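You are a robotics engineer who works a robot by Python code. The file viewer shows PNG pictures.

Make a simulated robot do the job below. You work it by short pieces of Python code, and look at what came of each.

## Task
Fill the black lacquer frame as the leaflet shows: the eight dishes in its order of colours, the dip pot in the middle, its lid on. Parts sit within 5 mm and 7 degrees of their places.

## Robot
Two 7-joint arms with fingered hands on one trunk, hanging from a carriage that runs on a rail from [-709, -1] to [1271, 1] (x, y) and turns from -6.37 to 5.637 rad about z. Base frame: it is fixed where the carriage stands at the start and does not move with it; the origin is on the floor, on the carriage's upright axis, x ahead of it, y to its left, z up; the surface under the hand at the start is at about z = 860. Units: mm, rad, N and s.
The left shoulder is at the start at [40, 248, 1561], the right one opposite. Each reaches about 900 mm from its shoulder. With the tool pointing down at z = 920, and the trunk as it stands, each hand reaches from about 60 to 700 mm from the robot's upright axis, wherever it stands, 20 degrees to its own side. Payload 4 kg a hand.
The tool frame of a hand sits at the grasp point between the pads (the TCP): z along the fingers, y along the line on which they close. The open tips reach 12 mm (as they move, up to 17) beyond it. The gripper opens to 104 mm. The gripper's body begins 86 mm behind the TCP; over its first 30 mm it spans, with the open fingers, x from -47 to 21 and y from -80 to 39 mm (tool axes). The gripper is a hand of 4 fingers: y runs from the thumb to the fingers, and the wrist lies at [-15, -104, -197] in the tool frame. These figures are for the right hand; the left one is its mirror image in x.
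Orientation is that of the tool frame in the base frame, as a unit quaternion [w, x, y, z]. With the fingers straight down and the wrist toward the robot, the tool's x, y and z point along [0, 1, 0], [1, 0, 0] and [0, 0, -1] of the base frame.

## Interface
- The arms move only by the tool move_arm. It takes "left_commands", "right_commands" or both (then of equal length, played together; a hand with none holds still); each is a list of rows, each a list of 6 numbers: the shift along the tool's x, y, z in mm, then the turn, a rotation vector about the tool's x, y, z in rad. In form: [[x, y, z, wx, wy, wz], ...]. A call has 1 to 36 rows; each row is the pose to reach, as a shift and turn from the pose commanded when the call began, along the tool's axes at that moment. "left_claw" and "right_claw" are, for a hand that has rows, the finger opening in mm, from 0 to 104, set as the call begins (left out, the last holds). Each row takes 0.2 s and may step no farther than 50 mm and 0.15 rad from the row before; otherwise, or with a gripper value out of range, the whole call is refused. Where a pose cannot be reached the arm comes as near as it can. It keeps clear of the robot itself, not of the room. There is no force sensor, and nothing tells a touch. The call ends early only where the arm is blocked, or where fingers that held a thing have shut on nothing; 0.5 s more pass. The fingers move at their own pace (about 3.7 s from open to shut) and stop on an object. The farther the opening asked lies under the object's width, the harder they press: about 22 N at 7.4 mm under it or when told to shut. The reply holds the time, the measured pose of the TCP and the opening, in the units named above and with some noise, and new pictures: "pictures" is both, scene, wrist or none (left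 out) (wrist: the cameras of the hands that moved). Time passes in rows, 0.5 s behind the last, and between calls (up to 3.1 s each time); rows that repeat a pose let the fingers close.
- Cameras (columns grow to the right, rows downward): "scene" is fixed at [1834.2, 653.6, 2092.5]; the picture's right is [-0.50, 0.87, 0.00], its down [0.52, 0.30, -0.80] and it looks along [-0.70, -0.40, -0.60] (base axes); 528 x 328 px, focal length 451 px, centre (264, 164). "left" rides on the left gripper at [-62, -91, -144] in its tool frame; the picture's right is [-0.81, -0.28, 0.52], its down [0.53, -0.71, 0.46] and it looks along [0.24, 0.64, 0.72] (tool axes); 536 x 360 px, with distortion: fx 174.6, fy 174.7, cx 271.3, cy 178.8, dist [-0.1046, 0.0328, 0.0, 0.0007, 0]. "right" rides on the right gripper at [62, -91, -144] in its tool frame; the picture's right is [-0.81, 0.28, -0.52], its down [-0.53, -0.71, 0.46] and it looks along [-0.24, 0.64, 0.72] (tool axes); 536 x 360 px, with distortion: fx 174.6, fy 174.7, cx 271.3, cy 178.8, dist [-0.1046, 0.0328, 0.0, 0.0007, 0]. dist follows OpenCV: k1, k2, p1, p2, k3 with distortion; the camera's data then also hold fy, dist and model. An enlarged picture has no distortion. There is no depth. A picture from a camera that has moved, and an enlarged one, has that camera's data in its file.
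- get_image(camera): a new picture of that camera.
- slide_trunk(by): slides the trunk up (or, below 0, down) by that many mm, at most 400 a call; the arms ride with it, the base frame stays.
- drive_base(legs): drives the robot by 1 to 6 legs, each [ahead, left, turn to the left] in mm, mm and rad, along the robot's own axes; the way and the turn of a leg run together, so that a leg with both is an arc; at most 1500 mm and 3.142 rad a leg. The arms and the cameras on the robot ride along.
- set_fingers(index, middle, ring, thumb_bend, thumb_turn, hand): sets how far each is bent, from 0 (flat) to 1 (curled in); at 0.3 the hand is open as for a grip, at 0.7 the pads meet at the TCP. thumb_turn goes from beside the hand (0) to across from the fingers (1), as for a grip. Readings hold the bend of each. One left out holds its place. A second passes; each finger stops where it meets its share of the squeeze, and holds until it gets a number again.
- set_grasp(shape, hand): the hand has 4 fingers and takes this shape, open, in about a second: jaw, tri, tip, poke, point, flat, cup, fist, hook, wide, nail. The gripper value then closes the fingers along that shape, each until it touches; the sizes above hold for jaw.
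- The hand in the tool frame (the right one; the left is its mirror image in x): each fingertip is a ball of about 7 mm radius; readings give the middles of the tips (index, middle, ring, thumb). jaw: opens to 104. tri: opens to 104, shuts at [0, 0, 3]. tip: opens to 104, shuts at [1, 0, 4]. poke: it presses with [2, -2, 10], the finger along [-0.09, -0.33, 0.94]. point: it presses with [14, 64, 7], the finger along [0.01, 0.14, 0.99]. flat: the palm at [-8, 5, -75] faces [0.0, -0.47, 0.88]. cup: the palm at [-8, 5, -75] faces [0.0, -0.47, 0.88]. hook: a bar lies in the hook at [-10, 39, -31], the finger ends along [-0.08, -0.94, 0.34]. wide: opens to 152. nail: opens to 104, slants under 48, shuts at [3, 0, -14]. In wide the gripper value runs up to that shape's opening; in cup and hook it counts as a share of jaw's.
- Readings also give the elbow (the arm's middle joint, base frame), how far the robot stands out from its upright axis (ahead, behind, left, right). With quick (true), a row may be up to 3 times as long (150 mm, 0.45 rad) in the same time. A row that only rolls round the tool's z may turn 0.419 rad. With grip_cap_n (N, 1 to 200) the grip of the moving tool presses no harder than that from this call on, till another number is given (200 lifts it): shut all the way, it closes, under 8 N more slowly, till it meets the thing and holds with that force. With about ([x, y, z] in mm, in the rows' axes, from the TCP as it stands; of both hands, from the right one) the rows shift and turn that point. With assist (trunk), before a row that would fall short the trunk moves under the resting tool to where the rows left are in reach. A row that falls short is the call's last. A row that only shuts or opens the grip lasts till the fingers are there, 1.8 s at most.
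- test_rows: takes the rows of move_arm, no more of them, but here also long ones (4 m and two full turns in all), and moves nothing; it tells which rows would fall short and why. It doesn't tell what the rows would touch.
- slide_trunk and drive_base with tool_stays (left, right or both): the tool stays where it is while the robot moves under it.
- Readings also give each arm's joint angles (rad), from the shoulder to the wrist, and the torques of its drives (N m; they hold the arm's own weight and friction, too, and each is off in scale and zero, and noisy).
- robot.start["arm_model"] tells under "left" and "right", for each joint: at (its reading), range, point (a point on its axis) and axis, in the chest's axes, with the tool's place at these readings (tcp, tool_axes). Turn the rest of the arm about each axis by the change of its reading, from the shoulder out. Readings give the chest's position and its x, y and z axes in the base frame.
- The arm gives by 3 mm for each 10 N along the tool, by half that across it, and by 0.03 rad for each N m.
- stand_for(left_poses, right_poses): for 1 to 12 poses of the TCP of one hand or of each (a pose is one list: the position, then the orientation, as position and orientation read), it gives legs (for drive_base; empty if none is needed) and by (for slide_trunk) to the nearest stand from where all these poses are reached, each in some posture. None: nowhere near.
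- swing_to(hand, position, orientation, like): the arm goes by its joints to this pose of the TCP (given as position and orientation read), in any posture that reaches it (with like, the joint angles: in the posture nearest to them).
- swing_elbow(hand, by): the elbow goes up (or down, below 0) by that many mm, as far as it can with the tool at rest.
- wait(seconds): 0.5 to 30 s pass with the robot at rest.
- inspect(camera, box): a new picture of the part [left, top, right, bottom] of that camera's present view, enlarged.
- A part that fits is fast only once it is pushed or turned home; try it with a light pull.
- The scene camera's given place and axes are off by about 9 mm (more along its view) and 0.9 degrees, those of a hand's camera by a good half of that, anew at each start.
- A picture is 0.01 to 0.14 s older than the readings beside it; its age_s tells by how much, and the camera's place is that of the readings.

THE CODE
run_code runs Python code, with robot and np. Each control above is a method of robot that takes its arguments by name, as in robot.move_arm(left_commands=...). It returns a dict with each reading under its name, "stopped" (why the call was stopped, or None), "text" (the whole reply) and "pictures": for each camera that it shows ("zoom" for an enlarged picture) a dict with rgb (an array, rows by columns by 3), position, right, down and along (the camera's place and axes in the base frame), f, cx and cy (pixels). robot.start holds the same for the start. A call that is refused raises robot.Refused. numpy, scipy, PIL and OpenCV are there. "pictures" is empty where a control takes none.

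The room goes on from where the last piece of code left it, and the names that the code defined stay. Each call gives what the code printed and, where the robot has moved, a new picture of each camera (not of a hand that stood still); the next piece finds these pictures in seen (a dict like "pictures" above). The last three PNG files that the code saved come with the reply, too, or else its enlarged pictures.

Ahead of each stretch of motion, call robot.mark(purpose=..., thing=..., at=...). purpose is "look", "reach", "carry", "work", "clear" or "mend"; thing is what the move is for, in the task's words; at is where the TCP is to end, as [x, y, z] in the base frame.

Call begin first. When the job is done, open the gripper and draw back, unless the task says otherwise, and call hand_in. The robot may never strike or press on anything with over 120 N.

Request:
begin()

```text
The code runs in /workdir/runs/start0.
clock: 0.0
left_position: [496.0, 83.6, 1155.8]
left_orientation: [0.0, 0.707, 0.707, 0.0]
left_finger_gap: 103.6
left_shape: jaw
left_bend: [0.3, 0.3, 0.3, 0.3, 0.97]
left_fingertips: [[-5.4, 58.0, 3.6], [11.2, 59.4, 3.7], [28.9, 59.9, -0.4], [0.1, -59.4, 2.4]]
left_joint angles: [0.182, 0.225, -0.588, 1.934, -0.084, -1.428, 0.634]
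left_joint torques: [10.67, -2.0, 2.57, 7.41, -0.41, 0.57, -0.09]
left_elbow: [123.1, 303.5, 1251.2]
right_position: [461.0, -350.2, 1182.4]
right_orientation: [0.001, 0.707, 0.707, 0.001]
right_finger_gap: 103.6
right_shape: jaw
right_bend: [0.3, 0.3, 0.3, 0.3, 0.97]
right_fingertips: [[5.7, 58.5, 3.0], [-10.6, 59.2, 3.6], [-28.2, 58.8, 0.4], [-0.4, -58.8, 0.9]]
right_joint angles: [-0.155, 0.379, 0.176, 2.128, 0.4, -1.349, 0.059]
right_joint torques: [6.8, 8.26, 2.19, 7.24, 0.03, 0.89, -0.01]
right_elbow: [24.7, -373.6, 1261.3]
trunk travel left (down, up): [-763.0, 0.0]
robot x, y, heading: [-2.1, -0.3, -0.001]
stands out: [572.0, 94.0, 375.0, 439.0]
chest position: [-0.5, 0.9, 1560.5]
chest axes: [[1.0, 0.0, 0.0], [0.0, 1.0, 0.0], [0.0, 0.0, 1.0]]
at 0 s; pictures: scene, right, left
```

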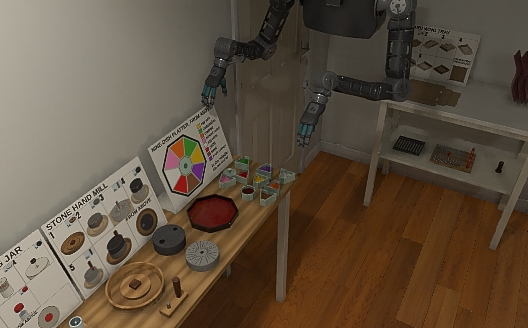

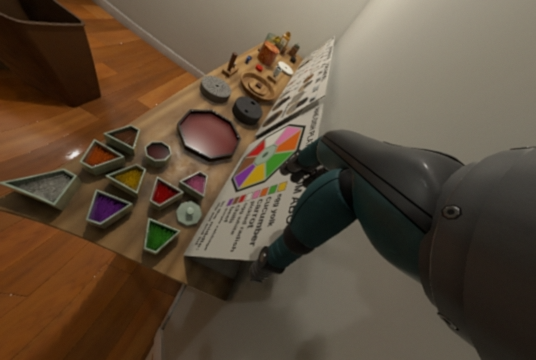

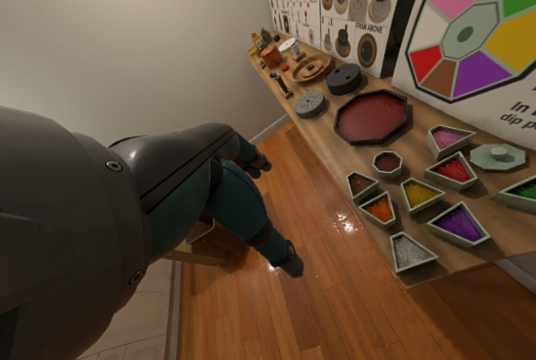

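```python
import numpy as np, json
from PIL import Image
print(robot.start.keys())
for k,v in robot.start.items():
    if k not in ('pictures','text'): print(k, v)
for k,v in robot.start['pictures'].items():
    print(k,{a:b for a,b in v.items() if a!='rgb'})
r=robot.inspect(camera='scene', box=[140,95,245,215]); z1=r['pictures']['zoom']; print(z1['rgb'].shape, {a:b for a,b in z1.items() if a!='rgb'})
r=robot.inspect(camera='scene', box=[205,145,305,215]); z2=r['pictures']['zoom']
r=robot.inspect(camera='scene', box=[170,175,260,245]); z3=r['pictures']['zoom']
```

```text
dict_keys(['stopped', 'text', 'clock', 'left_position', 'left_orientation', 'left_finger_gap', 'left_shape', 'left_bend', 'left_fingertips', 'left_joint angles', 'left_joint torques', 'left_elbow', 'right_position', 'right_orientation', 'right_finger_gap', 'right_shape', 'right_bend', 'right_fingertips', 'right_joint angles', 'right_joint torques', 'right_elbow', 'trunk travel left (down, up)', 'robot x, y, heading', 'stands out', 'chest position', 'chest axes', 'pictures', 'arm_model'])
stopped None
clock 0.0
left_position [496.0, 83.6, 1155.8]
left_orientation [0.0, 0.707, 0.707, 0.0]
left_finger_gap 103.6
left_shape jaw
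left_bend [0.3, 0.3, 0.3, 0.3, 0.97]
left_fingertips [[-5.4, 58.0, 3.6], [11.2, 59.4, 3.7], [28.9, 59.9, -0.4], [0.1, -59.4, 2.4]]
left_joint angles [0.182, 0.225, -0.588, 1.934, -0.084, -1.428, 0.634]
left_joint torques [10.67, -2.0, 2.57, 7.41, -0.41, 0.57, -0.09]
left_elbow [123.1, 303.5, 1251.2]
right_position [461.0, -350.2, 1182.4]
right_orientation [0.001, 0.707, 0.707, 0.001]
right_finger_gap 103.6
right_shape jaw
right_bend [0.3, 0.3, 0.3, 0.3, 0.97]
right_fingertips [[5.7, 58.5, 3.0], [-10.6, 59.2, 3.6], [-28.2, 58.8, 0.4], [-0.4, -58.8, 0.9]]
right_joint angles [-0.155, 0.379, 0.176, 2.128, 0.4, -1.349, 0.059]
right_joint torques [6.8, 8.26, 2.19, 7.24, 0.03, 0.89, -0.01]
right_elbow [24.7, -373.6, 1261.3]
trunk travel left (down, up) [-763.0, 0.0]
robot x, y, heading [-2.1, -0.3, -0.001]
stands out [572.0, 94.0, 375.0, 439.0]
chest position [-0.5, 0.9, 1560.5]
chest axes [[1.0, 0.0, 0.0], [0.0, 1.0, 0.0], [0.0, 0.0, 1.0]]
arm_model {'left': {'at': [0.18134, 0.22567, -0.5887, 1.93382, -0.08343, -1.42768, 0.63286], 'range': [[-1.15192, 2.96706], [-0.40143, 2.56563], [-2.56563, 2.56563], [0.03491, 2.51327], [-2.86234, 2.86234], [-2.00713, 2.00713], [-3.00197, 3.00197]], 'point': [[40.0, 176.5, 0.0], [40.0, 248.3, 0.0], [57.1, 270.1, -93.3], [122.9, 304.2, -310.2], [218.5, 238.9, -296.3], [391.4, 99.0, -208.7], [424.5, 99.0, -252.6]], 'axis': [[0.0, -1.0, 0.0], [0.9836, 0.0, 0.1803], [-0.1757, -0.2238, 0.9587], [-0.5126, -0.8106, -0.2832], [-0.7233, 0.5854, -0.3663], [-0.4723, -0.8063, -0.356], [-0.6018, -0.0001, 0.7986]], 'slides': [False, False, False, False, False, False, False], 'tcp': [495.8, 84.0, -405.9], 'tool_axes': [[-0.0001, 1.0, 0.0001], [1.0, 0.0001, 0.0], [0.0, 0.0001, -1.0]]}, 'right': {'at': [-0.15551, 0.37943, 0.1768, 2.12808, 0.4002, -1.34931, 0.05864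], 'range': [[-1.15192, 2.96706], [-0.40143, 2.56563], [-2.56563, 2.56563], [0.03491, 2.51327], [-2.86234, 2.86234], [-2.00713, 2.00713], [-3.00197, 3.00197]], 'point': [[40.0, -176.5, 0.0], [40.0, -248.3, 0.0], [26.0, -284.3, -89.3], [23.5, -373.5, -300.5], [138.1, -379.4, -279.7], [355.7, -365.7, -181.6], [388.8, -365.7, -225.5]], 'axis': [[0.0, -1.0, 0.0], [-0.9879, 0.0, 0.1549], [-0.1439, -0.3704, -0.9177], [-0.1172, -0.9144, 0.3875], [0.9101, 0.0573, 0.4105], [0.0469, -0.9983, 0.0352], [0.6016, 0.0001, -0.7988]], 'slides': [False, False, False, False, False, False, False], 'tcp': [460.1, -350.7, -378.8], 'tool_axes': [[-0.0001, 1.0, 0.0001], [1.0, 0.0001, -0.0003], [-0.0003, 0.0001, -1.0]]}}
scene {'position': array([1834.2,  653.6, 2092.5]), 'right': array([-0.4967,  0.8679,  0.    ]), 'down': array([ 0.519 ,  0.297 , -0.8015]), 'along': array([-0.6956, -0.3981, -0.598 ]), 'f': 450.6, 'cx': 264.0, 'cy': 164.0, 'age_s': 0.083}
right {'position': array([ 369. , -289.2, 1324.9]), 'right': array([ 0.2761, -0.8105,  0.5166]), 'down': array([-0.7144, -0.5325, -0.4539]), 'along': array([ 0.643 , -0.2437, -0.7261]), 'f': 174.6, 'cx': 271.3, 'cy': 178.8, 'fy': 174.7, 'dist': array([-0.1046,  0.0328,  0.    ,  0.0007,  0.    ]), 'model': 'radial', 'age_s': 0.027}
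left {'position': array([ 405.2,   22.3, 1297. ]), 'right': array([-0.2753, -0.8113, -0.5159]), 'down': array([-0.7139,  0.5319, -0.4554]), 'along': array([ 0.6438,  0.2429, -0.7256]), 'f': 174.6, 'cx': 271.3, 'cy': 178.8, 'fy': 174.7, 'dist': array([-0.1046,  0.0328,  0.    ,  0.0007,  0.    ]), 'model': 'radial', 'age_s': 0.05}
(328, 528, 3) {'position': array([1834.2,  653.6, 2092.5]), 'right': array([-0.4967,  0.8679,  0.    ]), 'down': array([ 0.519 ,  0.297 , -0.8015]), 'along': array([-0.6956, -0.3981, -0.598 ]), 'f': 1231.6, 'cx': 459.4, 'cy': 188.6, 'age_s': 0.083}
at 0 s; pictures: 002_zoom.png, 003_zoom.png, 004_zoom.png
```

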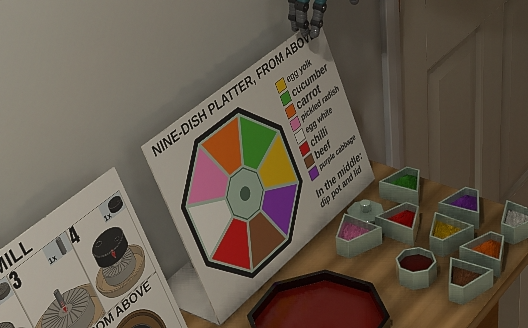

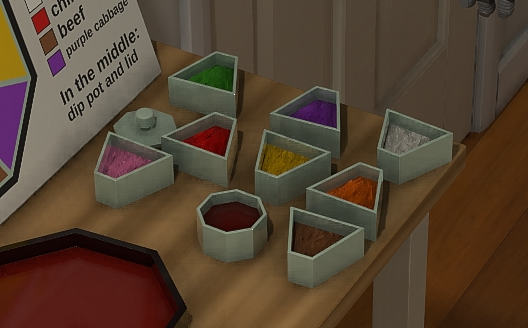

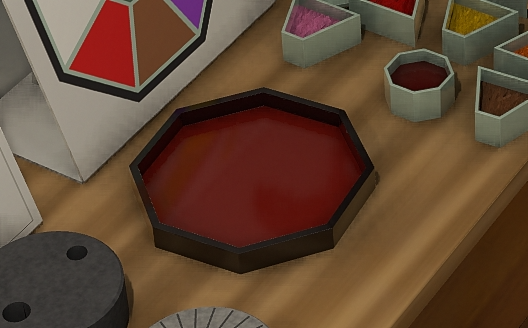

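```python
import cv2, os
def zoom(cam, box, name=None, scale=2):
    r=robot.inspect(camera=cam, box=box); z=r['pictures']['zoom']
    if name: save(z,name,scale)
    return z
def save(z,name,scale=2):
    im=z['rgb'] if isinstance(z,dict) else z
    Image.fromarray(im).resize((int(im.shape[1]*scale),int(im.shape[0]*scale)),Image.LANCZOS).save(name)
za=zoom('scene',[145,100,245,162],'a.png')
zb=zoom('scene',[145,145,245,207],'b.png')
zc=zoom('left',[320,80,536,290],'c.png')
print({a:b for a,b in zc.items() if a!='rgb'}, zc['rgb'].shape)
```

```text
{'position': array([ 405.2,   22.3, 1297. ]), 'right': array([-0.2753, -0.8113, -0.5159]), 'down': array([-0.7139,  0.5319, -0.4554]), 'along': array([ 0.6438,  0.2429, -0.7256]), 'f': 273.3, 'cx': 11.4, 'cy': 167.9, 'age_s': 0.05} (357, 536, 3)
at 0 s; pictures: a.png, b.png, c.png
```

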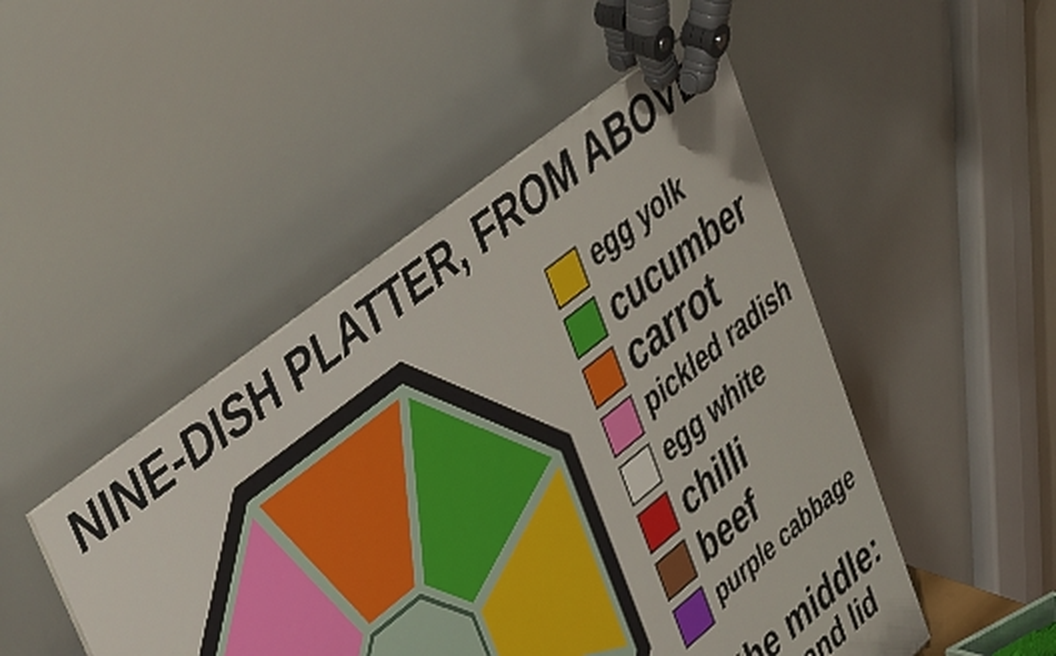

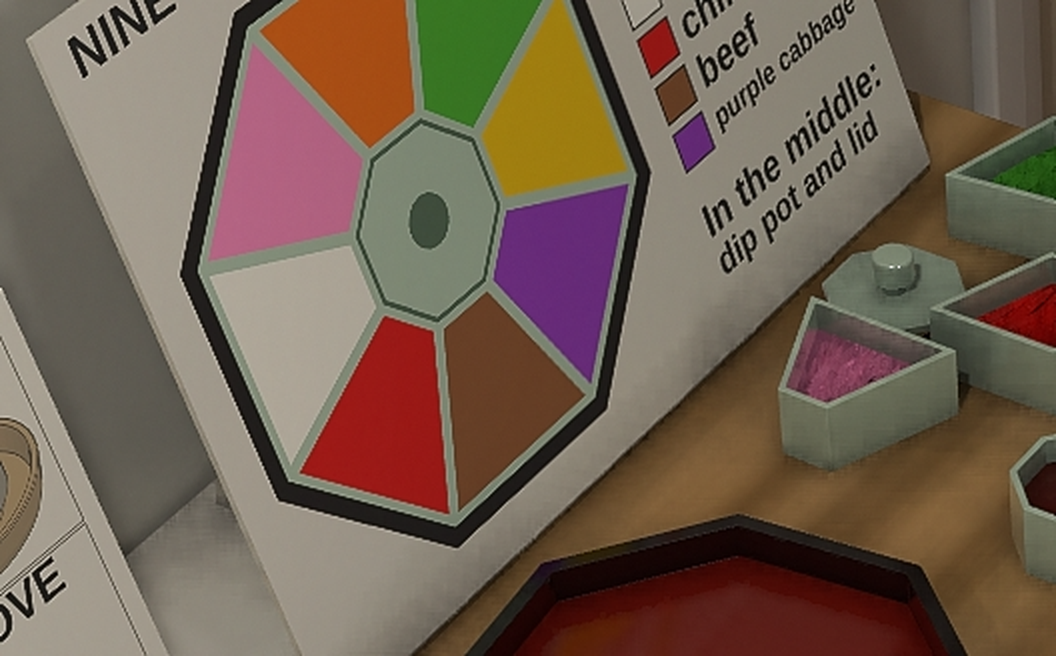

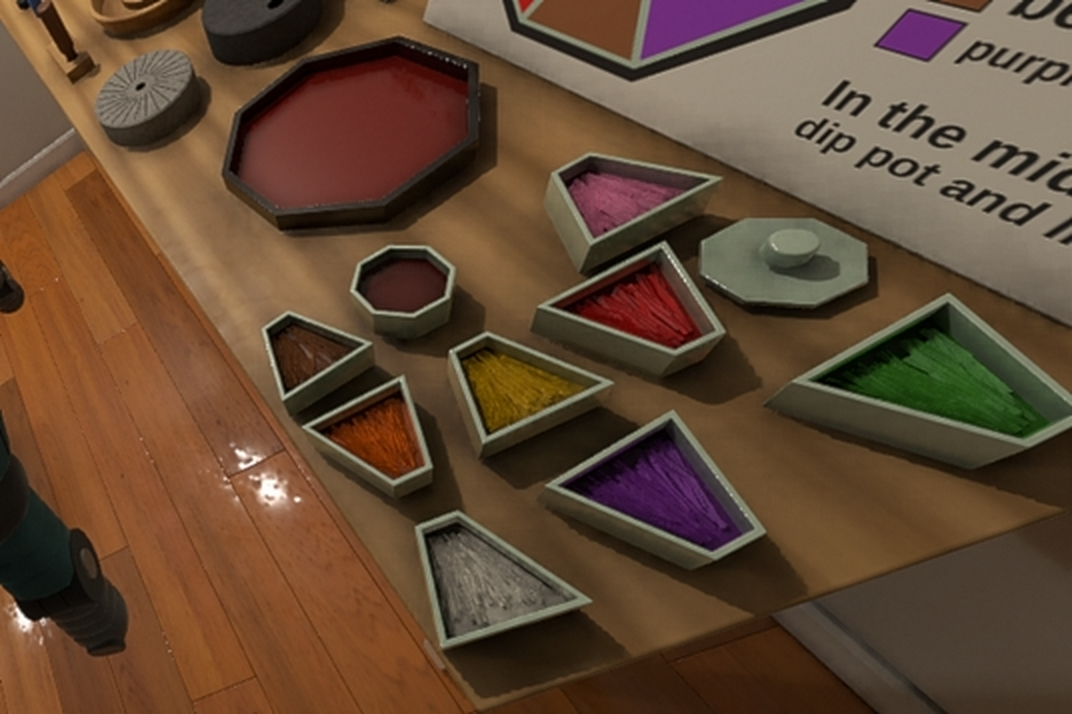

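```python
S1=zoom('scene',[212,150,300,205],'a.png',3)
S2=zoom('scene',[170,185,258,240],'b.png',3)
R1=zoom('right',[0,100,250,270],'c.png',3)
for z in (S1,S2,R1): print({a:b for a,b in z.items() if a!='rgb'}, z['rgb'].shape)
```

```text
{'position': array([1834.2,  653.6, 2092.5]), 'right': array([-0.4967,  0.8679,  0.    ]), 'down': array([ 0.519 ,  0.297 , -0.8015]), 'along': array([-0.6956, -0.3981, -0.598 ]), 'f': 2687.1, 'cx': 311.7, 'cy': 83.5, 'age_s': 0.083} (328, 528, 3)
{'position': array([1834.2,  653.6, 2092.5]), 'right': array([-0.4967,  0.8679,  0.    ]), 'down': array([ 0.519 ,  0.297 , -0.8015]), 'along': array([-0.6956, -0.3981, -0.598 ]), 'f': 2687.1, 'cx': 562.2, 'cy': -125.2, 'age_s': 0.083} (328, 528, 3)
{'position': array([ 369. , -289.2, 1324.9]), 'right': array([ 0.2761, -0.8105,  0.5166]), 'down': array([-0.7144, -0.5325, -0.4539]), 'along': array([ 0.643 , -0.2437, -0.7261]), 'f': 339.1, 'cx': 565.6, 'cy': 165.2, 'age_s': 0.027} (357, 536, 3)
at 0 s; pictures: a.png, b.png, c.png
```

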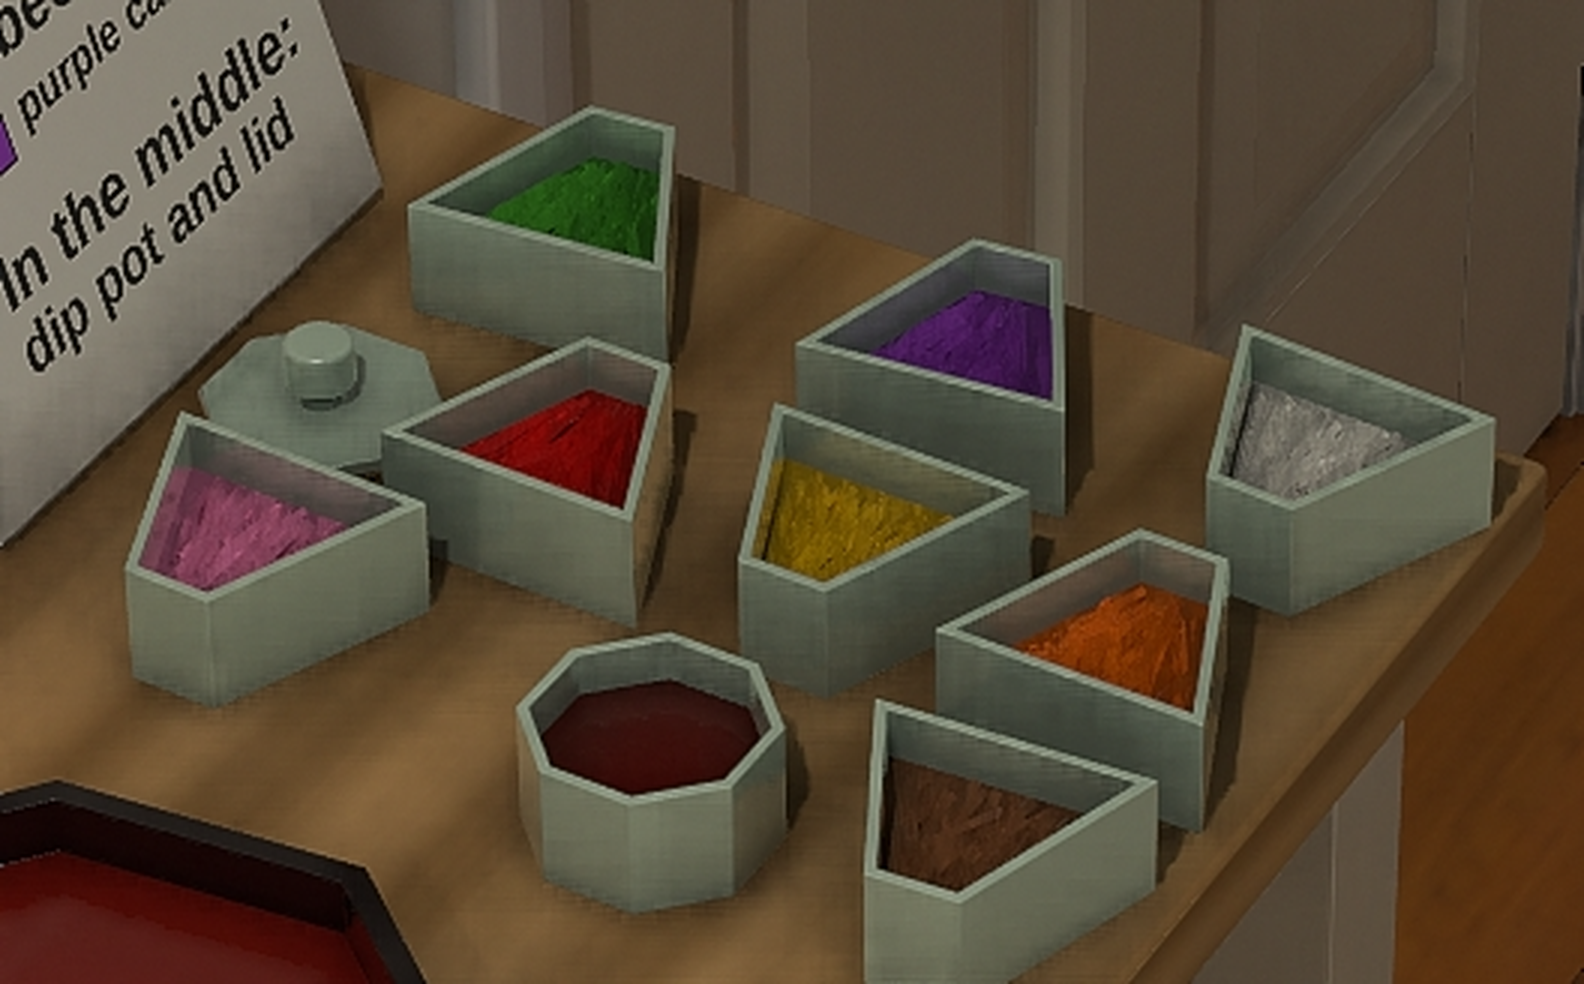

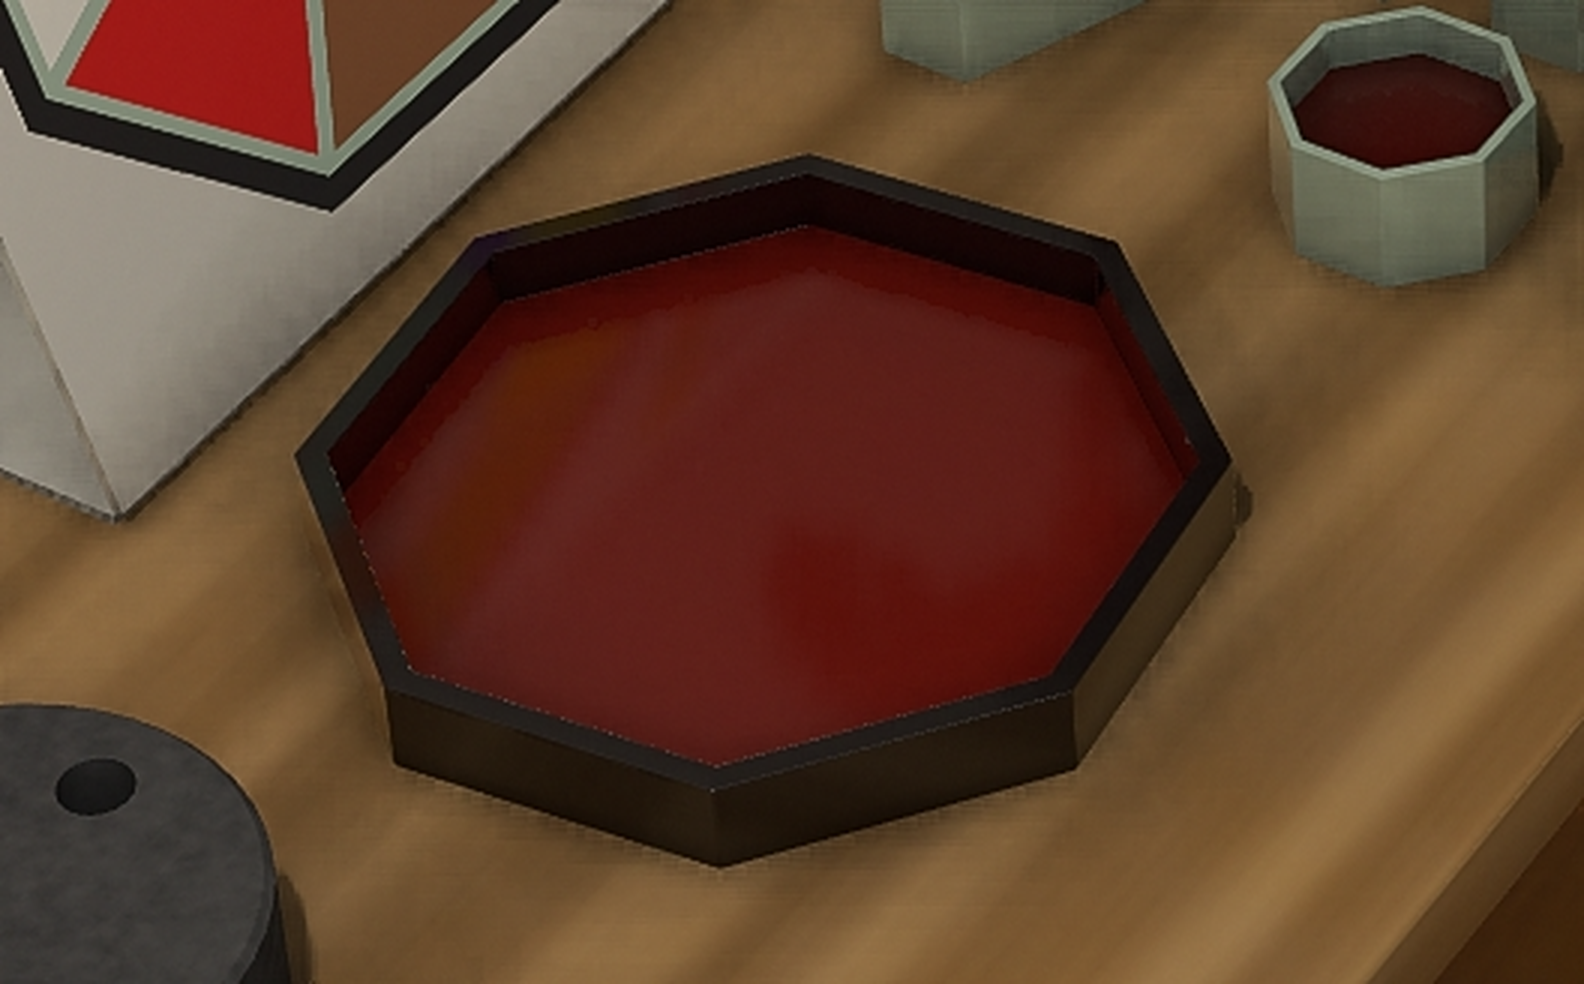

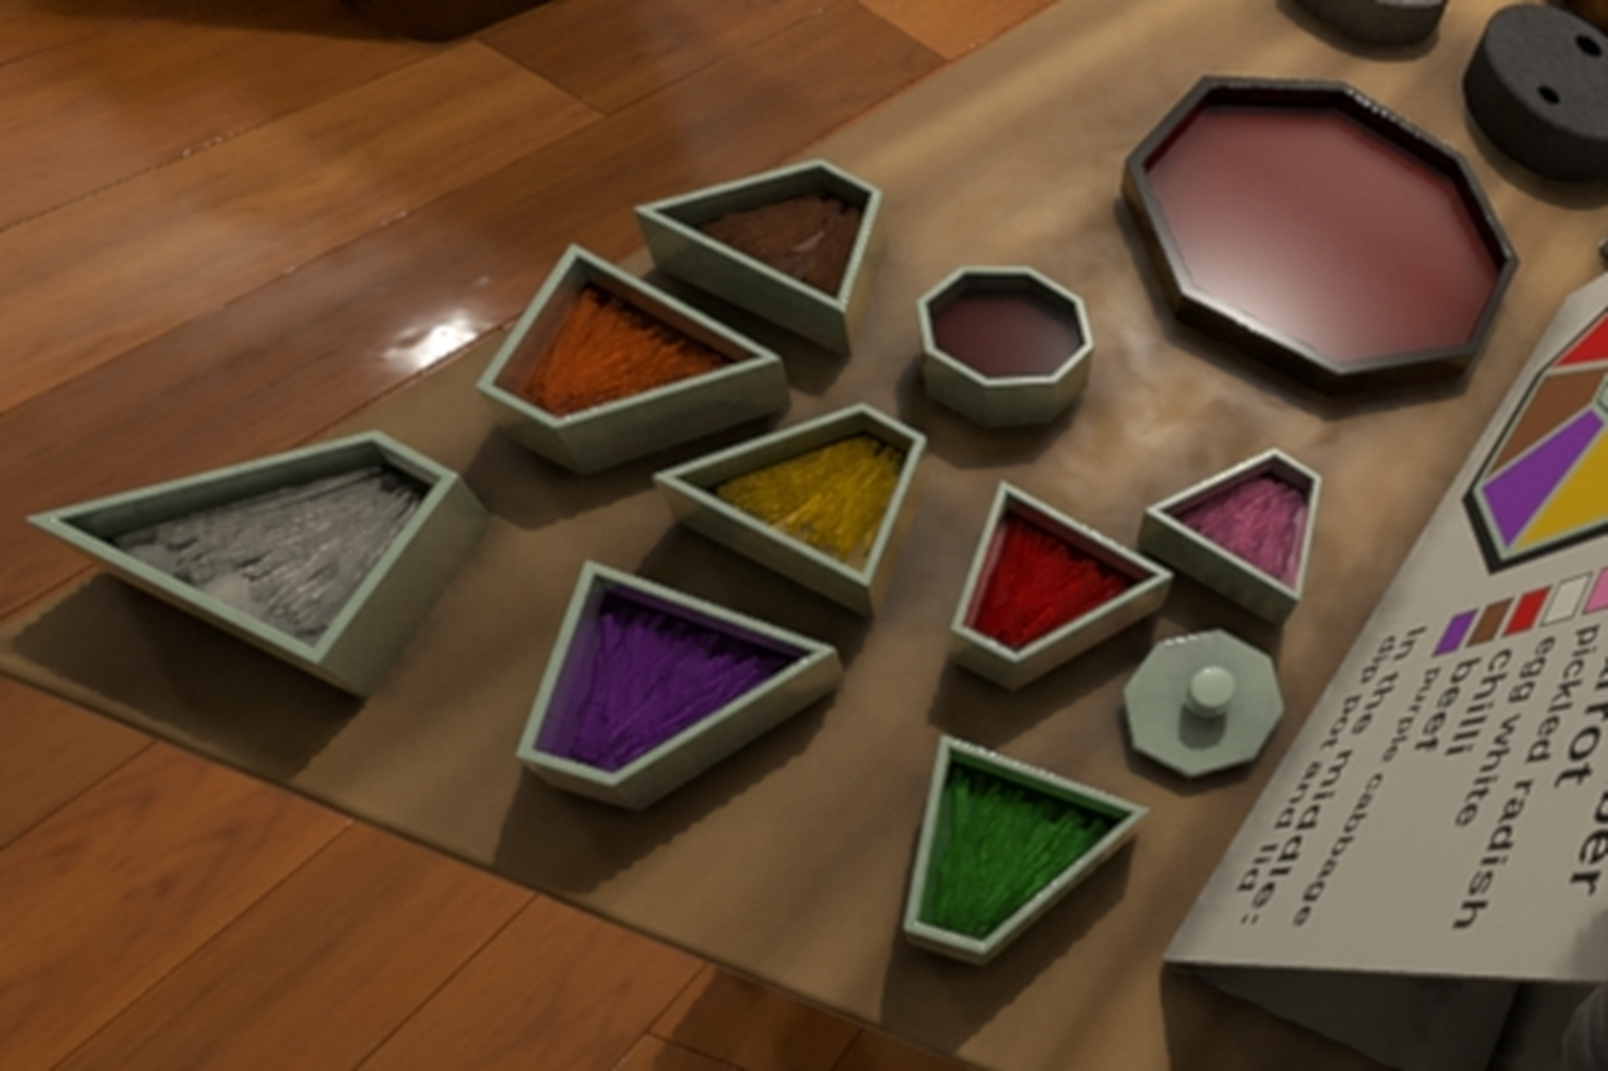

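```python
from scipy.optimize import least_squares
from scipy.spatial.transform import Rotation as Rot
np.set_printoptions(precision=2,suppress=True,linewidth=160)
def camR(c): 
    M=np.array([c['right'],c['down'],c['along']]).T
    u,s,vt=np.linalg.svd(M); return u@vt
def ray(c,uv):
    d=camR(c)@np.array([(uv[0]-c['cx'])/c['f'],(uv[1]-c['cy'])/c['f'],1.]); return d/np.linalg.norm(d)
def onz(c,uv,z):
    d=ray(c,uv); return c['position']+d*(z-c['position'][2])/d[2]
def tri(obs):
    A=np.zeros((3,3));b=np.zeros(3)
    for c,uv in obs:
        d=ray(c,uv);P=np.eye(3)-np.outer(d,d);A+=P;b+=P@c['position']
    p=np.linalg.solve(A,b)
    return p,[np.linalg.norm(np.cross(p-c['position'],ray(c,uv))) for c,uv in obs]
pS={'green':[(592,106),(675,128),(663,268),(408,205)],'purple':[(975,239),(1060,260),(1064,408),(797,343)],'red':[(587,337),(670,364),(631,518),(382,433)],
'pink':[(208,601),(125,567),(184,411),(424,504)],'yellow':[(826,590),(739,559),(778,402),(1029,491)],'white':[(1293,509),(1206,476),(1245,324),(1496,418)],
'orange':[(1141,529),(1229,560),(1203,722),(936,628)],'brown':[(961,902),(864,874),(877,699),(1158,781)]}
pR={'white':[(377,431),(459,474),(318,661),(28,519)],'orange':[(560,429),(477,388),(574,244),(781,358)],'brown':[(821,159),(882,191),(843,309),(635,208)],
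'yellow':[(862,403),(926,437),(868,584),(655,477)],'purple':[(615,785),(517,754),(588,562),(838,650)],'red':[(1015,661),(951,627),(1003,481),(1172,576)],
'pink':[(1275,449),(1321,477),(1297,601),(1143,512)],'green':[(982,952),(905,928),(944,735),(1149,810)]}
for k in pS:
    print(k)
    for a,b in zip(pS[k],pR[k]):
        p,e=tri([(S1,np.array(a)/3),(R1,np.array(b)/3)]); print('  ',p,np.array(e))
L1=zoom('left',[335,135,500,280],'a.png',3)
L2=zoom('left',[325,80,425,150],'b.png',3)
R2=zoom('right',[165,100,255,170],'c.png',3)
```

```text
green
   [ 413.69 -260.12  880.51] [0.94 0.94]
   [ 411.5  -236.15  880.83] [1.19 1.19]
   [ 467.66 -206.02  883.63] [0.74 0.74]
   [ 474.94 -278.19  881.38] [0.12 0.12]
purple
   [ 416.21 -144.05  882.89] [2.06 2.06]
   [ 413.95 -119.99  884.17] [2.89 2.89]
   [468.59 -89.41 885.54] [2.05 2.05]
   [ 477.56 -161.07  883.74] [0.92 0.92]
red
   [ 501.06 -207.75  883.35] [0.69 0.69]
   [ 501.34 -183.31  884.5 ] [0.89 0.89]
   [ 559.6  -159.61  885.78] [0.2 0.2]
   [ 559.31 -231.87  883.42] [0.62 0.62]
pink
   [ 636.34 -232.04  885.43] [1.61 1.61]
   [ 635.81 -256.15  885.8 ] [1.67 1.67]
   [ 576.4  -279.16  883.71] [1.34 1.34]
   [ 578.04 -207.04  884.05] [0.07 0.07]
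yellow
   [ 560.   -104.22  886.39] [1.04 1.04]
   [ 560.29 -128.51  886.19] [0.65 0.65]
   [ 501.52 -152.45  884.72] [0.78 0.78]
   [501.57 -80.87 885.67] [1.92 1.92]
white
   [476.28 -21.77 886.6 ] [2.6 2.6]
   [475.47 -45.85 886.58] [2.61 2.61]
   [415.5  -66.74 885.48] [2.98 2.98]
   [419.09   4.71 886.63] [3.42 3.42]
orange
   [501.35 -50.52 885.92] [1.73 1.73]
   [501.22 -26.13 886.39] [2.31 2.31]
   [559.74  -2.31 888.46] [1.77 1.77]
   [559.95 -74.04 887.14] [1.22 1.22]
brown
   [643.57 -20.37 888.71] [0.63 0.63]
   [645.82 -44.21 888.41] [0.75 0.75]
   [589.91 -72.96 887.5 ] [1. 1.]
   [583.55  -1.51 888.37] [1.51 1.51]
at 0 s; pictures: a.png, b.png, c.png
```

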